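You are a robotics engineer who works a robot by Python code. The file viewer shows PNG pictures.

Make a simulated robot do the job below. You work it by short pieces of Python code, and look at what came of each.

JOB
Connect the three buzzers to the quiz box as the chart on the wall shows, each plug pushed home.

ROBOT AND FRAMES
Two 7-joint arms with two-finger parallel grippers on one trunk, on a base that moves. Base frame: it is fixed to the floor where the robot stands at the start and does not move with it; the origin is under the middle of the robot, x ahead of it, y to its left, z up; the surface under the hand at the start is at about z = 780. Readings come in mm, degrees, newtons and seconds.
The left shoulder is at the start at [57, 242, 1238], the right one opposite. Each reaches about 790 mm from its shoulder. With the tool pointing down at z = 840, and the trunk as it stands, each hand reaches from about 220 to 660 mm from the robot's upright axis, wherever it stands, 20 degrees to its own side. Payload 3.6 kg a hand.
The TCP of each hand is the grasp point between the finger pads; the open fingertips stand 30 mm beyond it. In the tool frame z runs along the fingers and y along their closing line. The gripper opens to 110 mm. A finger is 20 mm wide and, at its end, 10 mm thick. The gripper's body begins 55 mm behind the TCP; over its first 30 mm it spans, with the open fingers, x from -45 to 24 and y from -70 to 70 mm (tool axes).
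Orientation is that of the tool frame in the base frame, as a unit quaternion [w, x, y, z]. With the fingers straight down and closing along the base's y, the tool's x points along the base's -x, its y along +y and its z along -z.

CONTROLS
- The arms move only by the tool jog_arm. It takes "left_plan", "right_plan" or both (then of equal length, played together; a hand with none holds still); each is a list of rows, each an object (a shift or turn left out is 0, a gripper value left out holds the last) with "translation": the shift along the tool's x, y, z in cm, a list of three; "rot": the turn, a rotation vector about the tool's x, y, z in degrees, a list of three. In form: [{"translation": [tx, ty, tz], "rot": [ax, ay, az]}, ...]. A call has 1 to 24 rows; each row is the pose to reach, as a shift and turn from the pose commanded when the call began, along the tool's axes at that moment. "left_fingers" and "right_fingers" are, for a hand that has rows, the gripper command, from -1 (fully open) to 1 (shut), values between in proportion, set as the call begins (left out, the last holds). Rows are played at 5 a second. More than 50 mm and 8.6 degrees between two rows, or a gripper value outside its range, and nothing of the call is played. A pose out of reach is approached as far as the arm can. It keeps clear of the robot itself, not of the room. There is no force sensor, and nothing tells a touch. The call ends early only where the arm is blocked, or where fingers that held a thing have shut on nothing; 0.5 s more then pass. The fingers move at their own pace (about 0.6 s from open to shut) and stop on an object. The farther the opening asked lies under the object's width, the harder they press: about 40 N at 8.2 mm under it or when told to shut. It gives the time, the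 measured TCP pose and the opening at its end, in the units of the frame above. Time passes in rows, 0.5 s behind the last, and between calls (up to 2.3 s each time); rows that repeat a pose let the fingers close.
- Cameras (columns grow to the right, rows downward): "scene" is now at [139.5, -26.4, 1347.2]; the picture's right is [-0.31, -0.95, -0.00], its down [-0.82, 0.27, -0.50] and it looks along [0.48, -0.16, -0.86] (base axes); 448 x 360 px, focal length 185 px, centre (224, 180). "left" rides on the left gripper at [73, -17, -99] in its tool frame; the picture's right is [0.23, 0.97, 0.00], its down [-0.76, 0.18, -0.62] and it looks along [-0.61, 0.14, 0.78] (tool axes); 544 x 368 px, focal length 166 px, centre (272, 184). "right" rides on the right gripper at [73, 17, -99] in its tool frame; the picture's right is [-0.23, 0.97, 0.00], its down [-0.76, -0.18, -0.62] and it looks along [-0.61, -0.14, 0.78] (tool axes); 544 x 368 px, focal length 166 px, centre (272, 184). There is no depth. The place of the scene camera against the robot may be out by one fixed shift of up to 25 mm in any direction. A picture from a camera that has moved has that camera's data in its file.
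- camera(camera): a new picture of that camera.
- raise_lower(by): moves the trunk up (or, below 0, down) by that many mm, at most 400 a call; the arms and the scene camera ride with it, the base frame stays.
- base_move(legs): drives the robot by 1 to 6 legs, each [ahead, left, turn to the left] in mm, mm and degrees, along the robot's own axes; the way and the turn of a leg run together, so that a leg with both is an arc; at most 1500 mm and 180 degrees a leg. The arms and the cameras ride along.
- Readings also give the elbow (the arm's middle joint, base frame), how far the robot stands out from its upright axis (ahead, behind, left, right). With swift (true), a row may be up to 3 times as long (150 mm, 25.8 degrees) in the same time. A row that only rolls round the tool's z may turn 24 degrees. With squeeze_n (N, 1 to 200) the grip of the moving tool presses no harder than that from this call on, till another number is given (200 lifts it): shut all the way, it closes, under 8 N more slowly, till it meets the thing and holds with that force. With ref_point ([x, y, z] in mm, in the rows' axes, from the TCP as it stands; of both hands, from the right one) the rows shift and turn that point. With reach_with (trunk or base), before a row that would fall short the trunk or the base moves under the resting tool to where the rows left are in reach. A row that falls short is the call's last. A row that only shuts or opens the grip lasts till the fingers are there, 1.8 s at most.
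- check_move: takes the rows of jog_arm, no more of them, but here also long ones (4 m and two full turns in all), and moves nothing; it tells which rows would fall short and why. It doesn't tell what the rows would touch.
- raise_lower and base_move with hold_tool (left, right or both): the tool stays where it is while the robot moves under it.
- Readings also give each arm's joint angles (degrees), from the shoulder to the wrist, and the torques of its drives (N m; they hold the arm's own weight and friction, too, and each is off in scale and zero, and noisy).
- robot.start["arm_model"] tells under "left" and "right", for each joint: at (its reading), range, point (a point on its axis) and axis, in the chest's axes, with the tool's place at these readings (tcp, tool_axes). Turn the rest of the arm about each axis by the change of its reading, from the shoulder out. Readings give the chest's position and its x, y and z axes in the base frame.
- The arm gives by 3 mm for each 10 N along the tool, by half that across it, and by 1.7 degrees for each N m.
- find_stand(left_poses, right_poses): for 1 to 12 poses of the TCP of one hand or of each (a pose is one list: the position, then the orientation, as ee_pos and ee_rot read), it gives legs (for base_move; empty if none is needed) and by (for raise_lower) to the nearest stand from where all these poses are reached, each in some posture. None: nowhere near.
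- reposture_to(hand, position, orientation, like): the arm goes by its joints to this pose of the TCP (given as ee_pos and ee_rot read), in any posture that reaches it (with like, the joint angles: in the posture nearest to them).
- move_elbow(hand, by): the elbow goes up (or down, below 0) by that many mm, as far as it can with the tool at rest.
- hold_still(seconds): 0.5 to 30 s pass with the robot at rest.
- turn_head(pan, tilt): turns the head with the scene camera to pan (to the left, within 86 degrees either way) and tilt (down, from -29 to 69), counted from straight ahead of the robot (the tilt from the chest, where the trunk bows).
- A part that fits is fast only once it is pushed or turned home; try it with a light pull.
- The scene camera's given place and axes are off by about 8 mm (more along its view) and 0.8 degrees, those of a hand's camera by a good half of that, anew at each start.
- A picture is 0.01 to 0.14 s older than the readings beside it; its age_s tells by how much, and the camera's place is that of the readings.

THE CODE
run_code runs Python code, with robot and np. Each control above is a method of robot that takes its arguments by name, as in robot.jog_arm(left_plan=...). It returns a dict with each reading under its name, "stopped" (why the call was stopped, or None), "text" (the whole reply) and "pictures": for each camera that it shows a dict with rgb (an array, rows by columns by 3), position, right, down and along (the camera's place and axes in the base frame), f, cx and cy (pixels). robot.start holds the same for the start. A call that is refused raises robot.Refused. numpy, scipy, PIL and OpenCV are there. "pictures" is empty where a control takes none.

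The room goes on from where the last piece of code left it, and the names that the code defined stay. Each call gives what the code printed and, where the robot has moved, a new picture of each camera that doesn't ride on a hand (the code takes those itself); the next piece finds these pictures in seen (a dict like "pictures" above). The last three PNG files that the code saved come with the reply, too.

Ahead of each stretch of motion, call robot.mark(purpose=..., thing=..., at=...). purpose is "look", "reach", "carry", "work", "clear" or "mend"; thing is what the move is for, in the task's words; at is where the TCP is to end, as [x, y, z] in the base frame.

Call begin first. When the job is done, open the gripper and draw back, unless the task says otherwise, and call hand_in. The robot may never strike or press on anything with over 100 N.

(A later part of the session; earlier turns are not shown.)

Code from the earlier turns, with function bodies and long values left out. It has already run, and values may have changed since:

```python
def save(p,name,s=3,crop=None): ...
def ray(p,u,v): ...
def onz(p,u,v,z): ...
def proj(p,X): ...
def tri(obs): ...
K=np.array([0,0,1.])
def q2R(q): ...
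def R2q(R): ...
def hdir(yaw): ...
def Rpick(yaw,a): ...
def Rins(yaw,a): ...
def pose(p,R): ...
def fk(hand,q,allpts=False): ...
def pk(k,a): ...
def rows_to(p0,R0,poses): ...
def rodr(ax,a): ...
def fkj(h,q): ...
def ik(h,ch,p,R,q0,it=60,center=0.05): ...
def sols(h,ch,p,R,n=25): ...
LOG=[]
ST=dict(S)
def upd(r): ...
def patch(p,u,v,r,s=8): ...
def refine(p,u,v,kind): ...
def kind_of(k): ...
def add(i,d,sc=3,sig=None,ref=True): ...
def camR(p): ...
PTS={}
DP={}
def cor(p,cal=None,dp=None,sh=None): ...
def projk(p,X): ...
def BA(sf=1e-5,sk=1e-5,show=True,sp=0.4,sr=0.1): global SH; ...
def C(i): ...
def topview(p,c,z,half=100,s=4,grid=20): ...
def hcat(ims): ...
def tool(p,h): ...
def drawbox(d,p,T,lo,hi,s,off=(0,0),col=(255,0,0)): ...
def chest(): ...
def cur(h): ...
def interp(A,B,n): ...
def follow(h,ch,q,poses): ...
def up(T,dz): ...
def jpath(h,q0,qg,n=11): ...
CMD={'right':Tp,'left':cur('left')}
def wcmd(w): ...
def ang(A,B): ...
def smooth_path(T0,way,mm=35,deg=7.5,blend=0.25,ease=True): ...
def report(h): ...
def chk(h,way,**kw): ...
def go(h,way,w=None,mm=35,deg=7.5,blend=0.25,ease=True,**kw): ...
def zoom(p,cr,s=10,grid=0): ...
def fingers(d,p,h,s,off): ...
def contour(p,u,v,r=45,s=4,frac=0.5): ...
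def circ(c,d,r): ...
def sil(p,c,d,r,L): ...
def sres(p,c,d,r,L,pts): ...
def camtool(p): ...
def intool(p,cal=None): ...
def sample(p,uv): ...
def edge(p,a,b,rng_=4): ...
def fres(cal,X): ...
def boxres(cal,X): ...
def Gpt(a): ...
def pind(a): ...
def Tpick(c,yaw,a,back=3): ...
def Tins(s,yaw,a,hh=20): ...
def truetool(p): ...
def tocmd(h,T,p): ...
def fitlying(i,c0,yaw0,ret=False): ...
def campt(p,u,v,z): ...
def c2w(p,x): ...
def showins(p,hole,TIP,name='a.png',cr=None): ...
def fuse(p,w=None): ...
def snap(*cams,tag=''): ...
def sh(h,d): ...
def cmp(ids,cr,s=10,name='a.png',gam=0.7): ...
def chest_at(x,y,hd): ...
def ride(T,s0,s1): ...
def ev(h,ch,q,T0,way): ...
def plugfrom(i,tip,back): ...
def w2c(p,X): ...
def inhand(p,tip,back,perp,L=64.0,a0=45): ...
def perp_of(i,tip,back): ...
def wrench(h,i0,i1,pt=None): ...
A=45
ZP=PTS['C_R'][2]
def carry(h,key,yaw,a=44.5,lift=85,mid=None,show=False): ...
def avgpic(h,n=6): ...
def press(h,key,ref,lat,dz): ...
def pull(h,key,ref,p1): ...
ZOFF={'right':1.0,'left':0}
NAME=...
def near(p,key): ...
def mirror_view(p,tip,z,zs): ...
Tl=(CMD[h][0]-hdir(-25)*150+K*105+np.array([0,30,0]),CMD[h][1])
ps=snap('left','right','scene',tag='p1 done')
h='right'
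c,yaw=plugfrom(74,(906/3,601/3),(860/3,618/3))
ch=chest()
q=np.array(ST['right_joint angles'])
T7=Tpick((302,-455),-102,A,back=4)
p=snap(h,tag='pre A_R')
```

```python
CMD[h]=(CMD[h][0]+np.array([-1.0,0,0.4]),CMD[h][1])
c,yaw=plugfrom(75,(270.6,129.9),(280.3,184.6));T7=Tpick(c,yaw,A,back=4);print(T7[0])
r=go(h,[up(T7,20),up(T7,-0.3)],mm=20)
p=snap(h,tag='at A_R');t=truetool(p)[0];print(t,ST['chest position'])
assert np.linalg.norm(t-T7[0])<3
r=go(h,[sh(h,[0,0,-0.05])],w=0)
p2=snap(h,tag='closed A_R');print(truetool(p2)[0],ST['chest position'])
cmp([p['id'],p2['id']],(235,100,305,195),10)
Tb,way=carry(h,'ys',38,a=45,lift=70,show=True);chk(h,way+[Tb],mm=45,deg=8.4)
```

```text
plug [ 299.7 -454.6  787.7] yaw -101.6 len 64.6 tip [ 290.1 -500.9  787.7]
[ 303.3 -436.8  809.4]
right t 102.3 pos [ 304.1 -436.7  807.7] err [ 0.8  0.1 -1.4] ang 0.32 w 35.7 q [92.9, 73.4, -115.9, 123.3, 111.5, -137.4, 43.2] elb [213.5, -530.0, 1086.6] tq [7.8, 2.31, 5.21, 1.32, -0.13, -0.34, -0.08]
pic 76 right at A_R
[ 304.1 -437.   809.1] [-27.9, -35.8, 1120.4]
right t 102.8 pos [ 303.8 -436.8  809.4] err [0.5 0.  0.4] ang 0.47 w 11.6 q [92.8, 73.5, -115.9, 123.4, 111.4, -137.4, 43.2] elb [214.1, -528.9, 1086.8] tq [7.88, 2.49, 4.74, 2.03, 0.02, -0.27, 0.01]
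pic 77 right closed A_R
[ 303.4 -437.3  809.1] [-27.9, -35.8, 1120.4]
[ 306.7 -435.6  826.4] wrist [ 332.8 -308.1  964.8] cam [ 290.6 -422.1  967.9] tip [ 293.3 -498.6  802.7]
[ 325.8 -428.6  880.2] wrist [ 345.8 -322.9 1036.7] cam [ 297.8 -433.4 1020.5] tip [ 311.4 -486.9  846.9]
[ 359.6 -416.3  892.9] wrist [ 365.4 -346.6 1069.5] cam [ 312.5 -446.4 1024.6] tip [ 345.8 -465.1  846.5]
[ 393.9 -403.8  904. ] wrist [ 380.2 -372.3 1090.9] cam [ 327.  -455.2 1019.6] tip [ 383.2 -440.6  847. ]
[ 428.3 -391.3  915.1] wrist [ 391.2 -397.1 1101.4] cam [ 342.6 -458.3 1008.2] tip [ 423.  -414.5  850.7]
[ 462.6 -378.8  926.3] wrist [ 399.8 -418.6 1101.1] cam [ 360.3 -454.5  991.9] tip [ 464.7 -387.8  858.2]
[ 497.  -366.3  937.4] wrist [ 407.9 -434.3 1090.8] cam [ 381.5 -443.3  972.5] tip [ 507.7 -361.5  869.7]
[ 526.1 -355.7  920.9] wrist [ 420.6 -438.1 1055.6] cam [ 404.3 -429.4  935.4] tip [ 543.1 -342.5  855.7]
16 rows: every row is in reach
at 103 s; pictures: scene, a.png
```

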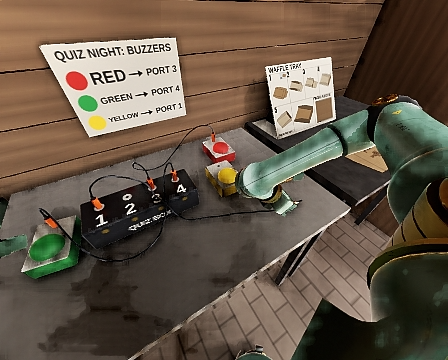

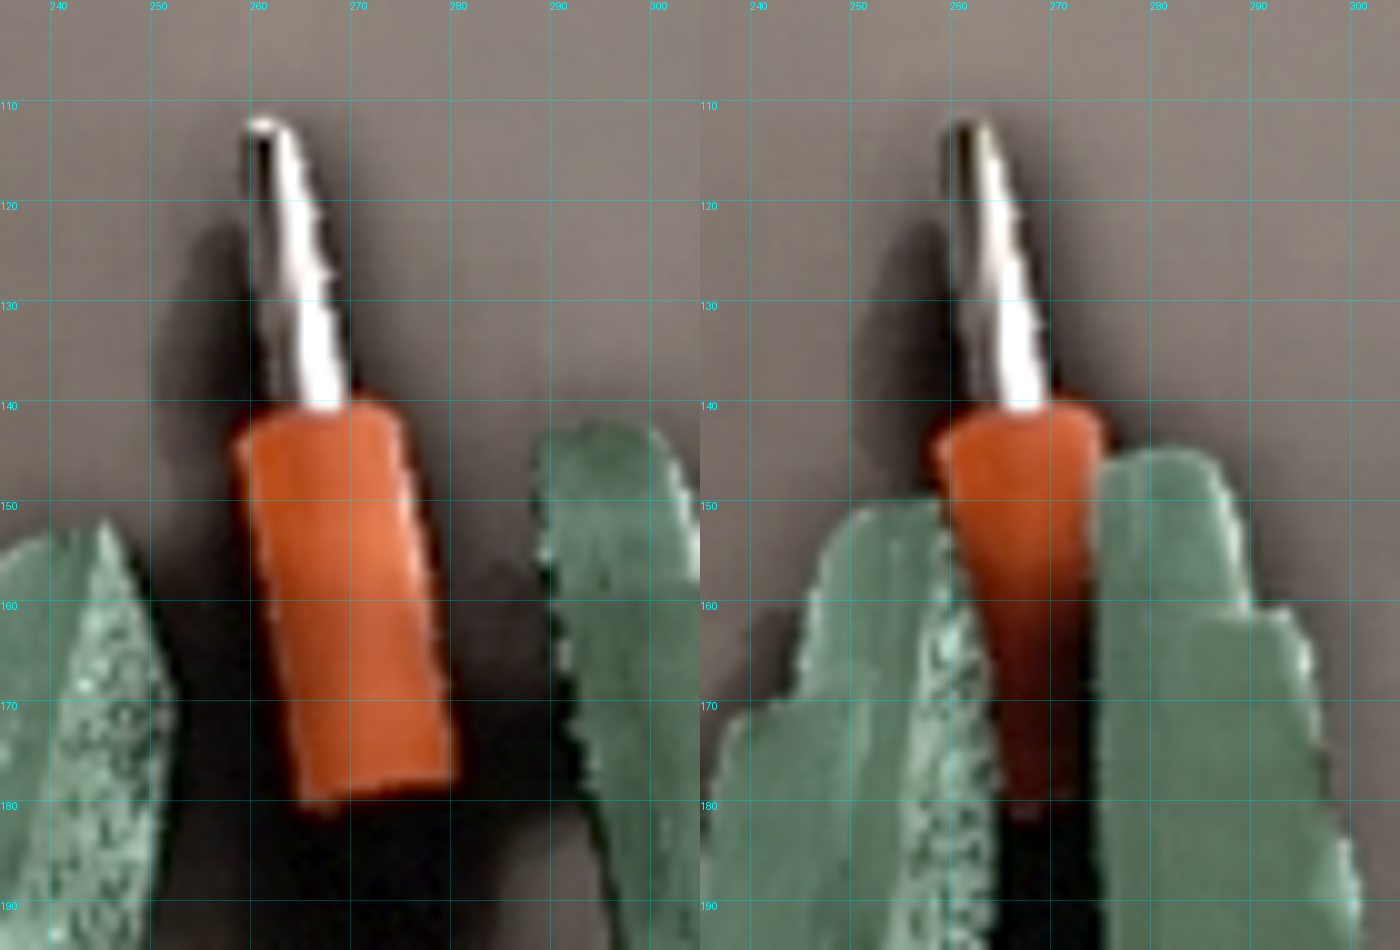

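```python
Tb,way=carry(h,'ys',38,a=45,lift=80);way[-1]=up(Tb,46)
robot.mark(purpose='carry',thing="plug to the yellow buzzer's socket",at=[float(v) for v in Tb[0]])
r=go(h,way,mm=38,deg=8)
p=snap(h,tag='hover ys');print(ST['chest position'],truetool(p)[0]-CMD[h][0],proj(cor(p),PTS['ys']))
cmp([77,p['id']],(235,70,305,200),8);save(p,'right.png',2)
```

```text
right t 106.5 pos [ 530.3 -351.9  907.7] err [-0.9  1.9  1.9] ang 0.49 w 11.6 q [95.0, 84.1, -95.4, 102.5, 104.4, -38.7, -1.6] elb [168.9, -555.1, 1103.6] tq [8.42, 1.84, 8.05, 0.21, 0.05, 0.69, 0.04]
pic 78 right hover ys
[-28.0, -35.9, 1120.4] [-1.1  1.   2.2] [258.1  94.6]
at 106 s; pictures: scene, a.png, right.png
```

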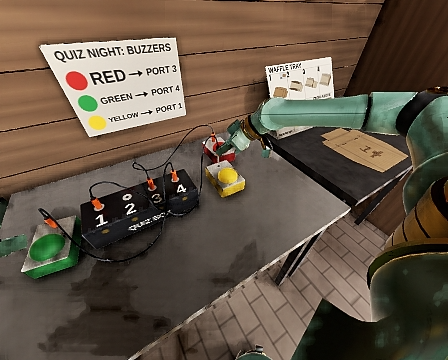

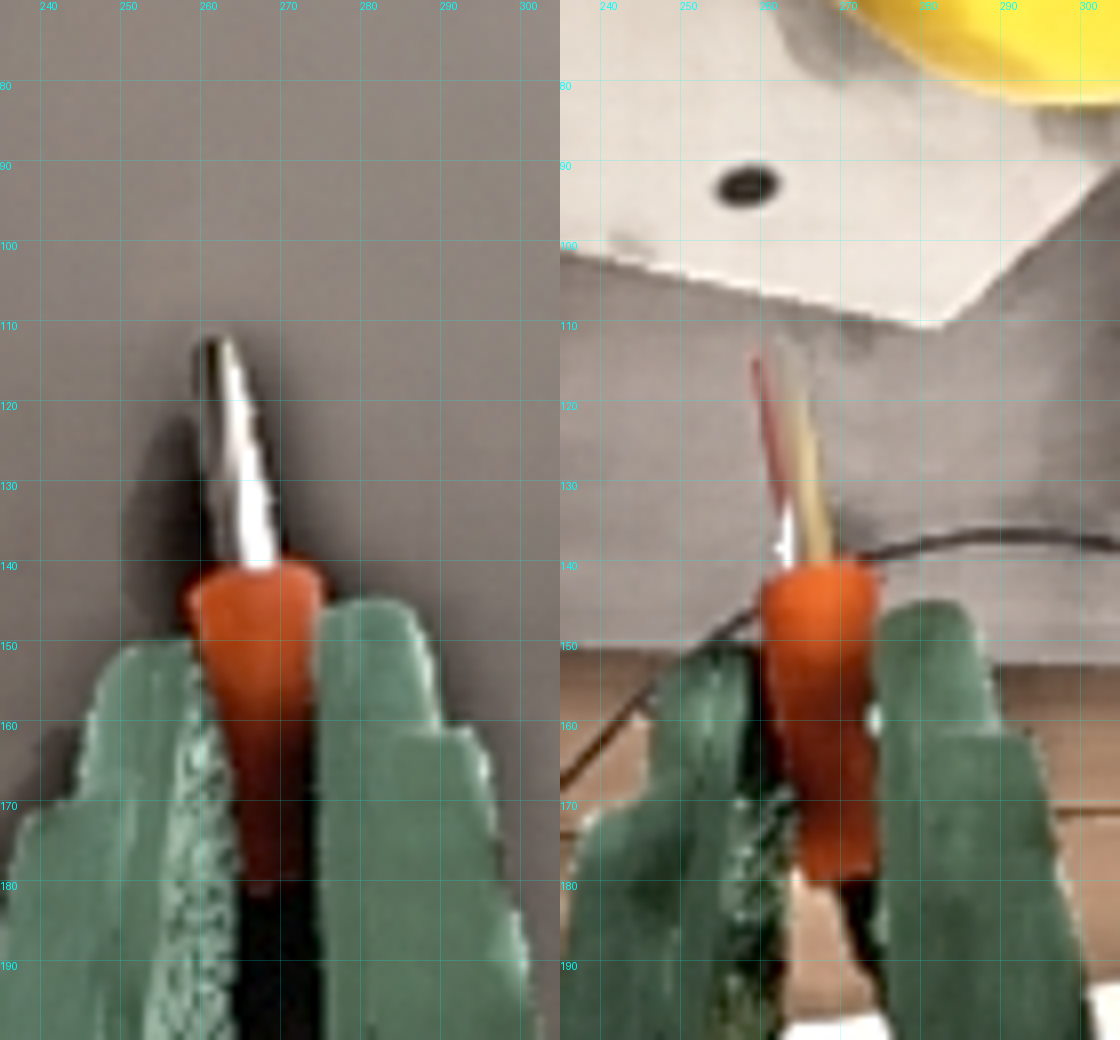

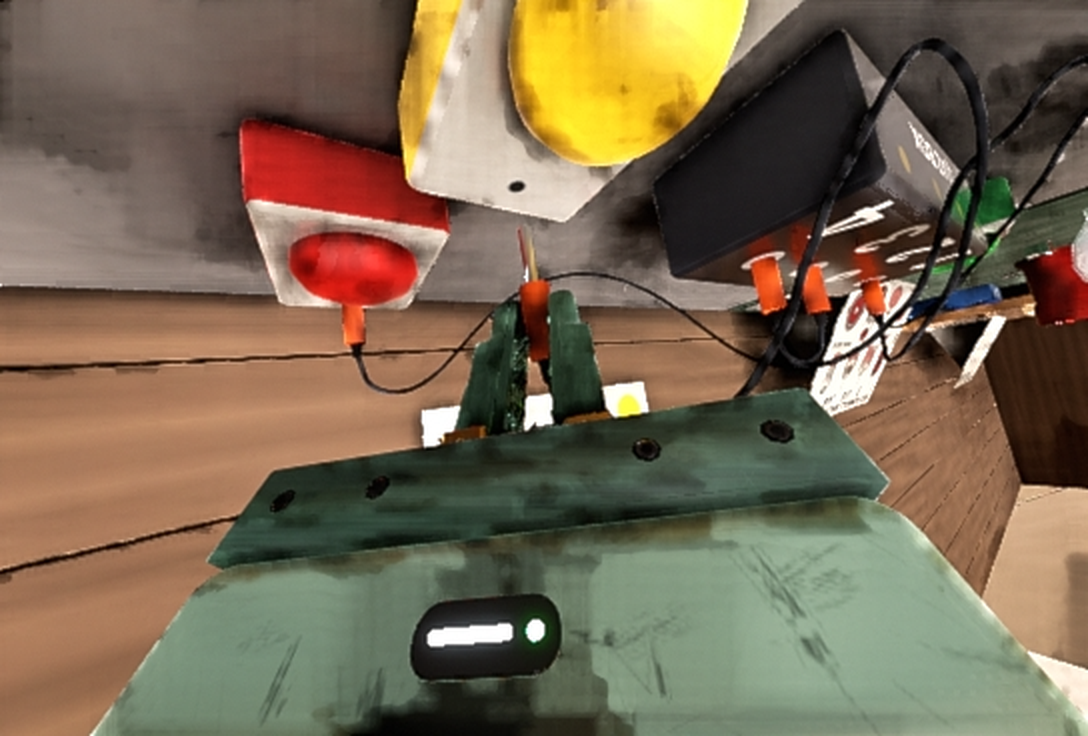

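```python
add(78,dict(ys=(517,186.5)),sc=2)
BA(sp=0.5,show=['ys']);print(DP[78])
z=w2c(LOG[76],onz(C(76),261.9,111.8,ZP))[2];print(z)
TIP=campt(LOG[78],262.2,111.3,z+0.9);d=PTS['ys']-c2w(LOG[78],TIP);print(d)
assert np.linalg.norm(d[:2])<4
robot.mark(purpose='work',thing=NAME['ys'],at=[float(v) for v in CMD[h][0]+d-K*30])
r=go(h,[sh(h,d+K*4.5)],mm=8,blend=0,ease=False)
p=snap(h,tag='near ys');print(c2w(p,TIP)-PTS['ys'],truetool(p)[0]-CMD[h][0]);d=near(p,'ys')
```

```text
cost 162 dof 313
scene [-13.55   7.3    9.08  -1.25   0.47   0.  ] [ 0. -0.] +- [3.62 3.61 4.47 0.12 0.11 0.08]
left [-0.34 -5.01  0.53 -0.17 -0.25 -0.55] [-0. -0.] +- [0.35 0.43 0.35 0.1  0.06 0.06]
right [ 1.6   0.1   0.34 -0.4   0.43 -0.03] [0. 0.] +- [0.29 0.38 0.33 0.08 0.06 0.05]
sh [0.19 4.58 3.57] dp rms [0.23 0.35 0.27 0.06 0.04 0.03]
ys [ 548.21 -340.44  824.59] [0.36 0.34 0.31]
  res 2 C_L [-1.53  0.18]
  res 52 A_L [ 0.32 -2.17]
[-0.2  0.5  0.2 -0.1 -0.  -0. ]
152.2738165061828
[  0.2  -0.9 -17.8]
right t 107.2 pos [ 531.1 -354.3  893.2] err [-0.3  0.4  0.7] ang 0.36 w 11.6 q [93.3, 83.4, -96.1, 101.5, 104.0, -36.1, -3.2] elb [170.6, -554.5, 1104.3] tq [8.9, 2.09, 7.86, 0.59, 0.01, 0.59, 0.07]
pic 79 right near ys
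[ 0.3 -0.1  2.7] [-0.2  0.8  1. ]
hole px (np.float64(261.5121293479537), np.float64(107.6775811788844)) plane est [-1.2 -0.8 -2.7]
cost 163 dof 315
BA est [-0.4 -0.3 -3.2]
at 107 s; pictures: scene, a.png
```

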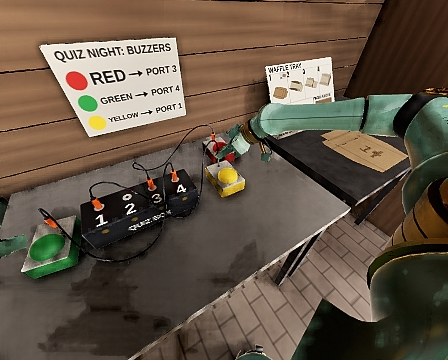

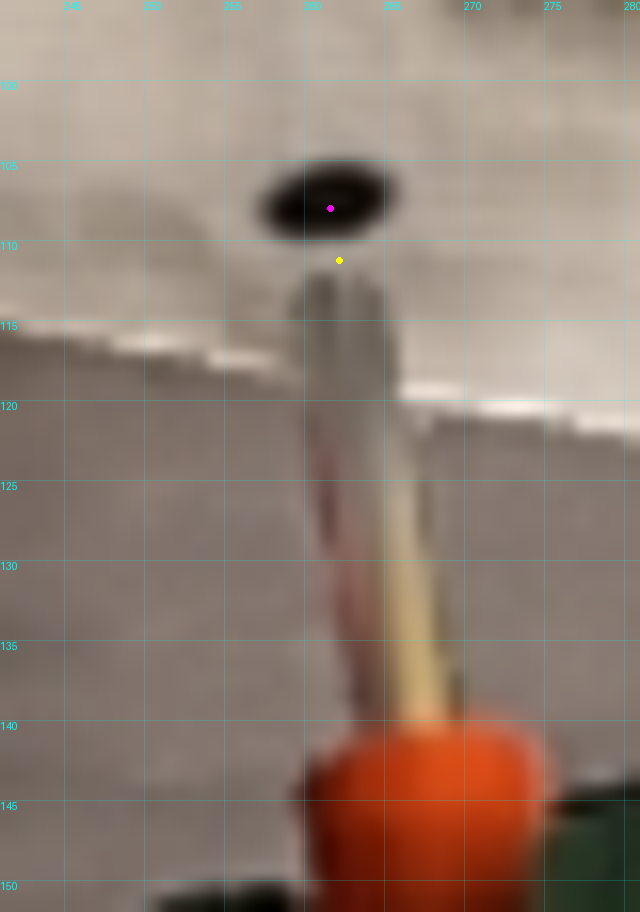

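```python
r=go(h,[sh(h,[-.5,-.4,-9.5])],mm=5,blend=0,ease=False)
p=snap(h,tag='start in ys');e=c2w(p,TIP)-PTS['ys'];print(ST['chest position'],e);wrench(h,79,p['id'])
showins(p,PTS['ys'],TIP,'b.png')
if e[2]<-4:
    ZOFF['right']=0.5
    press('right','ys',79,-hdir(38)*0.9,30.5)
```

```text
right t 108.2 pos [ 529.7 -353.7  884.2] err [-1.2  1.4  1.2] ang 0.21 w 11.6 q [92.1, 83.2, -96.4, 101.0, 104.1, -34.3, -4.8] elb [171.8, -554.6, 1099.3] tq [8.75, 2.14, 8.01, -0.26, 0.06, 0.51, -0.01]
pic 80 right start in ys
[-28.1, -35.8, 1120.4] [-0.9  0.6 -6.1]
plug F [-2.29  0.49  1.26] res [-0.13 -0.03  0.18 -0.09  0.26 -0.15 -0.06]
cam F [-2.08  1.12  1.3 ] res [-0.15 -0.04  0.16 -0.21  0.34 -0.1   0.14]
body F [-2.6   0.86  1.25] res [-0.13 -0.02  0.17 -0.07  0.24 -0.14 -0.03]
right t 109.5 pos [ 528.9 -355.6  860.2] err [-1.3  0.1  7.7] ang 0.86 w 11.6 q [88.2, 81.9, -97.2, 98.9, 105.2, -28.3, -10.2] elb [177.3, -551.6, 1094.3] tq [3.18, 2.76, 2.59, -1.27, -0.34, -0.74, 0.02]
pic 81 right home ys
[-28.2, -36.3, 1121.3] [ -0.9   0.  -29.7]
plug F [-1.74  2.26 12.49] res [-0.12  0.05  0.03 -0.01  0.2   0.28 -0.01]
cam F [ 0.92  4.17 16.28] res [ 0.05 -0.28  0.   -0.39  0.34 -0.77  0.46]
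body F [-1.31  3.32 14.43] res [ 0.01 -0.05  0.05 -0.05  0.07 -0.28  0.03]
right t 110.4 pos [ 530.7 -355.3  860.9] err [ 0.5  0.4 -1.6] ang 0.12 w 11.6 q [88.8, 82.2, -96.9, 99.4, 104.2, -30.1, -8.2] elb [177.6, -553.7, 1094.2] tq [10.79, 4.15, 10.0, 0.19, 0.02, 1.21, 0.01]
pic 82 right pull ys
[-26.9, -36.7, 1120.1] [ -0.5  -1.4 -29.3]
plug F [ 2.57  2.82 -6.48] res [-0.27  0.07  0.19  0.03  0.04  0.3  -0.05]
cam F [ 1.27  2.65 -8.23] res [-0.3   0.33  0.26  0.05  0.11  0.99  0.  ]
body F [ 2.34  2.83 -7.04] res [-0.28  0.09  0.2   0.04  0.05  0.49 -0.04]
at 110 s; pictures: scene, b.png, a.png
```

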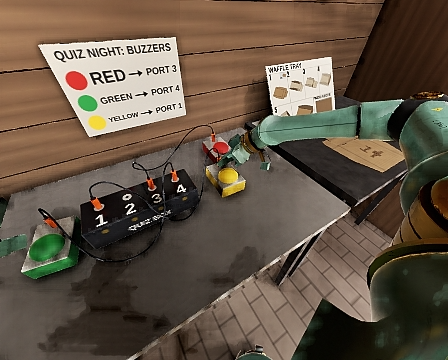

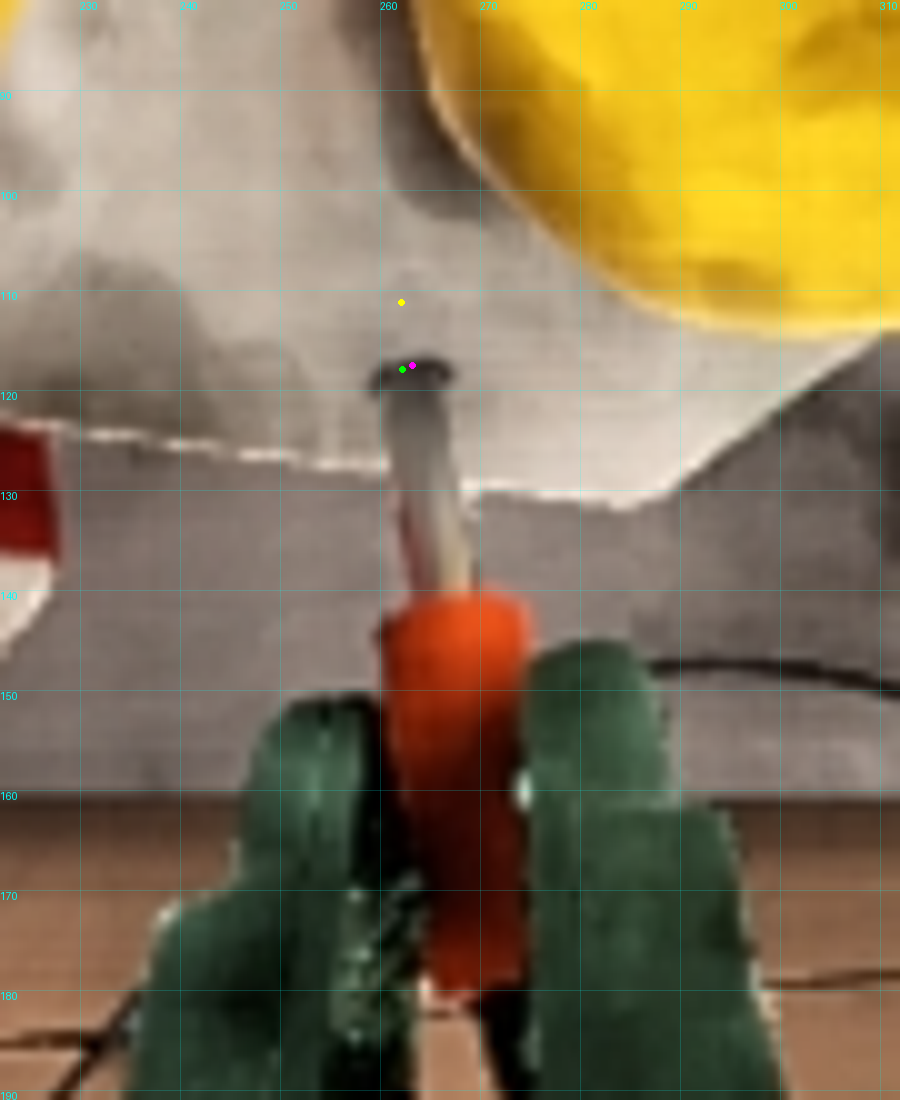

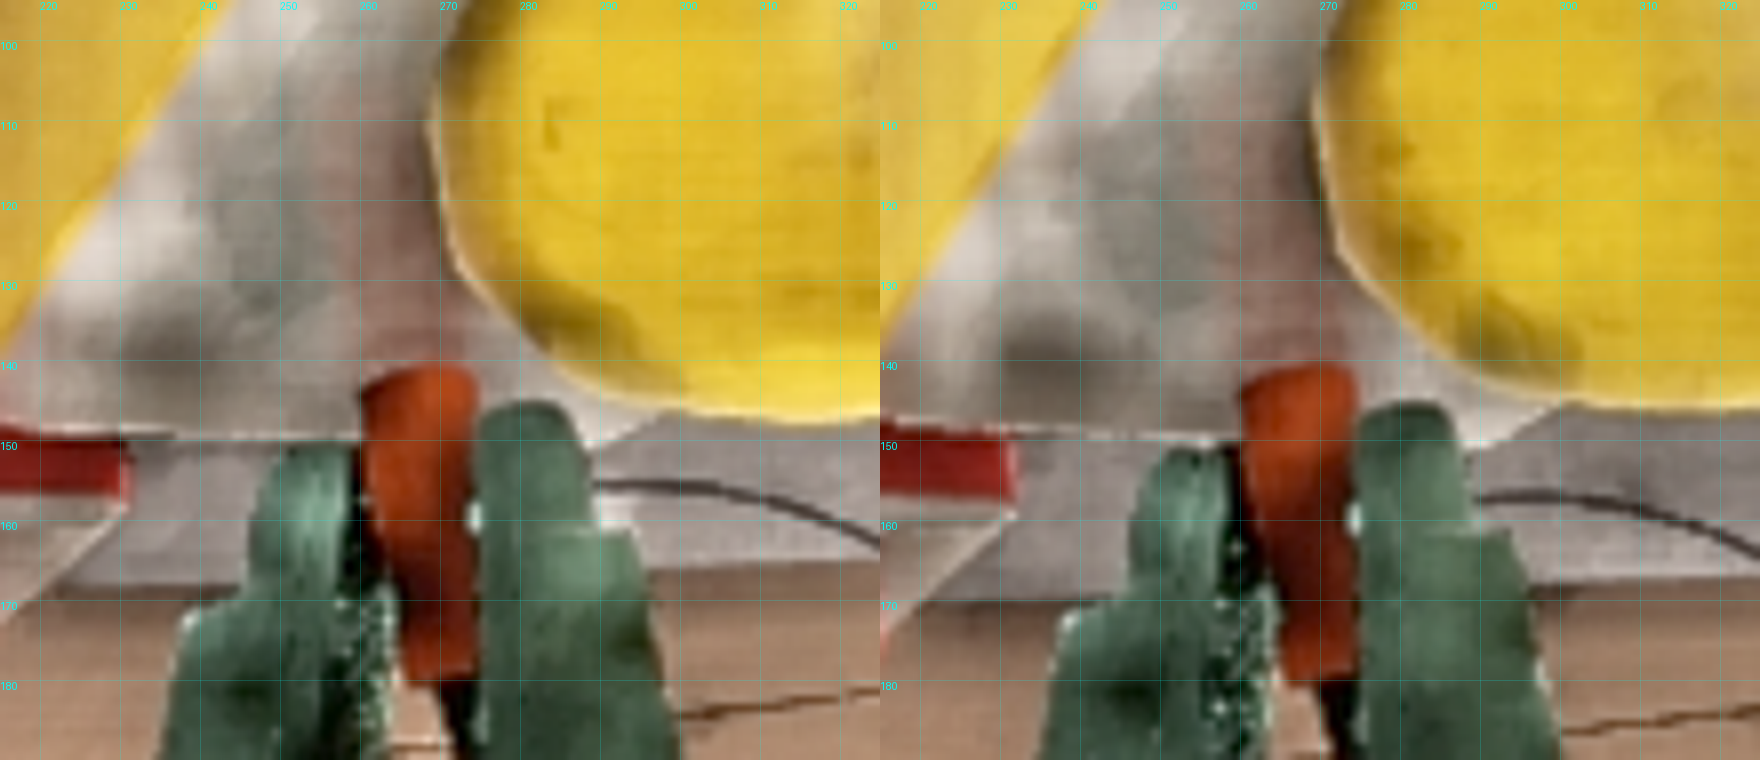

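```python
Tr=(CMD[h][0]-hdir(38)*135+K*125,CMD[h][1])
robot.mark(purpose='clear',thing="plug in the yellow buzzer",at=[float(v) for v in Tr[0]])
r=go(h,[sh(h,[0.3,0,-2.3])],w=38)
path=smooth_path(CMD[h],[(CMD[h][0]-hdir(38)*50+K*55,CMD[h][1]),Tr],mm=40);rows=rows_to(*CMD[h],path)
t=robot.check_move(right_plan=rows)['text'];assert 'every row' in t,t
r=upd(robot.jog_arm(right_plan=rows,left_plan=[dict(translation=[0,0,0],rot=[0,0,0])]*len(rows),right_fingers=-1,left_fingers=-1));CMD[h]=path[-1];report('right');report('left')
ps=snap('left','right','scene',tag='final')
zoom(ps[0],(40,0,400,200),4)[0].save('left.png');zoom(ps[1],(120,20,480,220),4)[0].save('right.png');zoom(ps[2],(0,25,300,295),4)[0].save('scene.png')
for p in ps:print(p['cam'],{k:proj(cor(p),PTS[k]).round(1).tolist() for k in('gs','p1','p3','p4','ys','rs')})
```

```text
right t 111.2 pos [ 530.7 -356.5  860.4] err [ 0.2 -0.8  0.2] ang 0.19 w 37.6 q [88.7, 82.0, -96.8, 99.1, 104.5, -30.1, -8.5] elb [176.7, -551.4, 1096.4] tq [8.52, 3.49, 7.44, 0.41, 0.06, 0.58, 0.02]
right t 112.8 pos [ 422.3 -439.6  986. ] err [-1.5 -0.8 -1.5] ang 0.15 w 109.6 q [98.5, 109.9, -85.9, 115.1, 125.4, -56.3, -12.6] elb [30.9, -580.5, 1123.8] tq [3.52, 1.31, 7.9, -0.62, 0.31, 0.44, 0.0]
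left t 112.8 pos [382.6 140.7 999. ] err [-1.   0.8 -0.8] ang 0.25 w 109.9 q [95.8, 45.2, -78.5, 126.7, 80.4, -78.0, 70.3] elb [130.7, 451.3, 1090.8] tq [12.62, 0.15, 9.02, 0.68, -0.59, 0.33, -0.06]
pic 83 left final
pic 84 right final
pic 85 scene final
left {'gs': [319.2, 112.3], 'p1': [256.2, 117.8], 'p3': [195.4, 115.6], 'p4': [169.4, 114.7], 'ys': [128.8, 106.8], 'rs': [160.6, 132.1]}
right {'gs': [393.8, 129.2], 'p1': [388.0, 131.1], 'p3': [360.2, 125.8], 'p4': [342.2, 122.4], 'ys': [270.4, 101.4], 'rs': [215.5, 135.1]}
scene {'gs': [53.9, 227.1], 'p1': [98.4, 208.6], 'p3': [151.7, 189.1], 'p4': [174.6, 180.7], 'ys': [218.6, 167.0], 'rs': [213.6, 142.5]}
at 113 s; pictures: scene, left.png, right.png, scene.png
```

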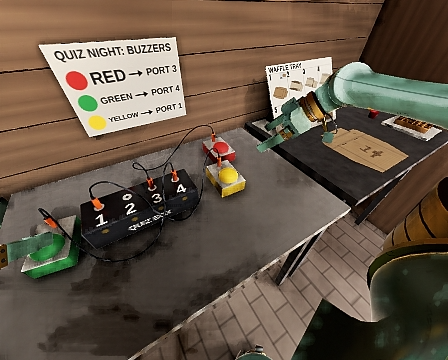

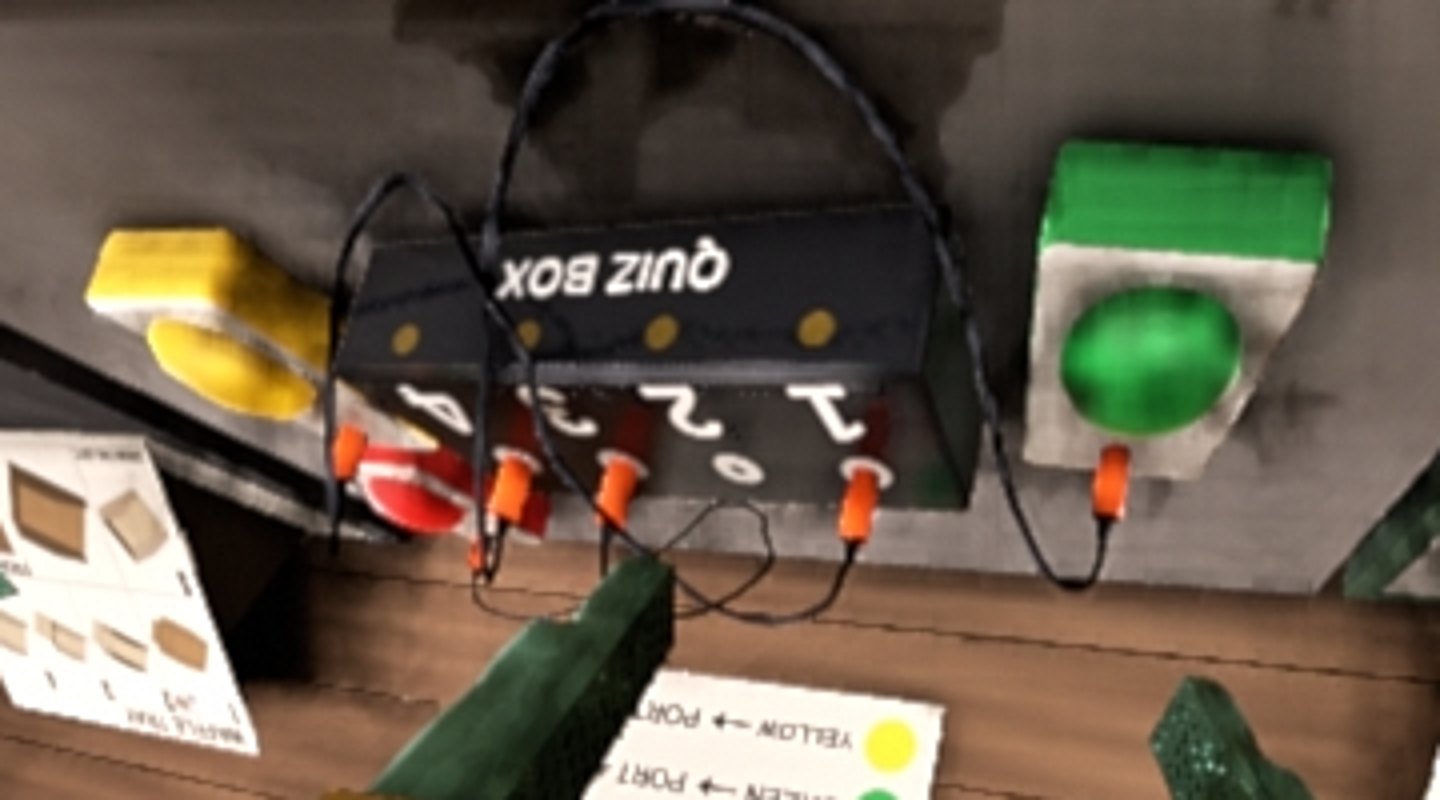

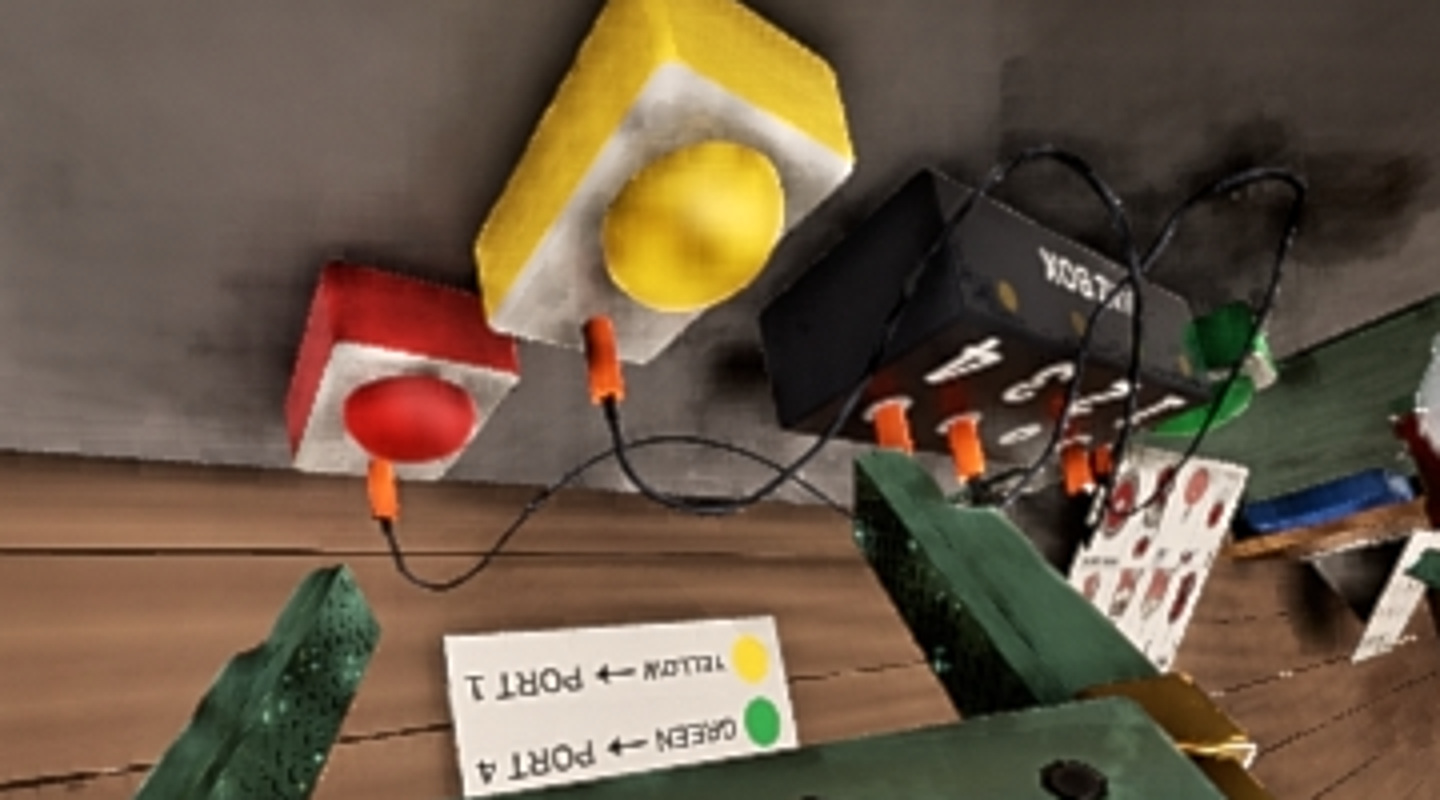

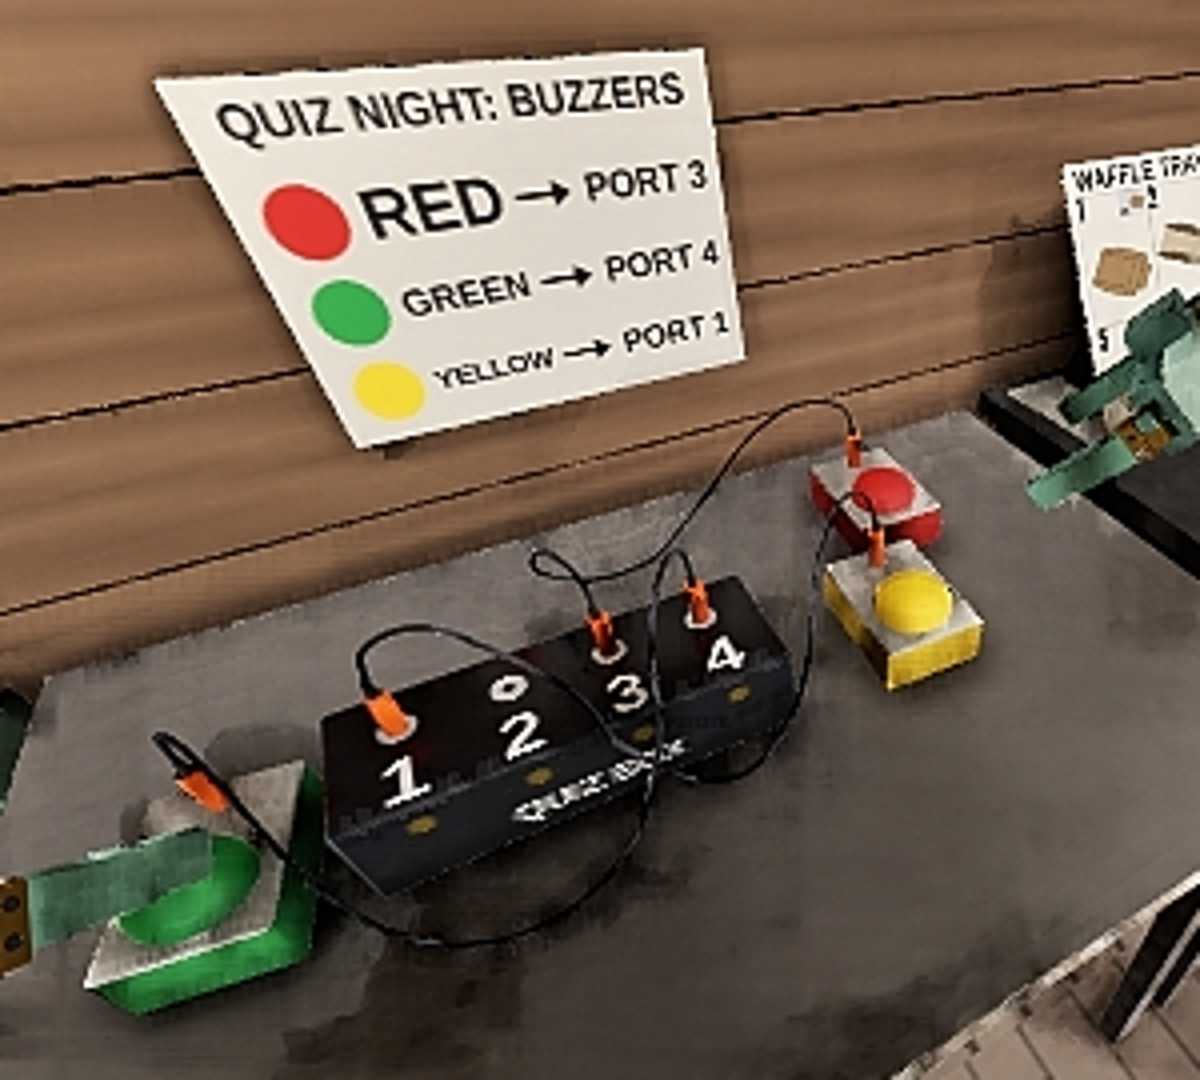

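Request:
hand_in()

```text
Handed in.
```

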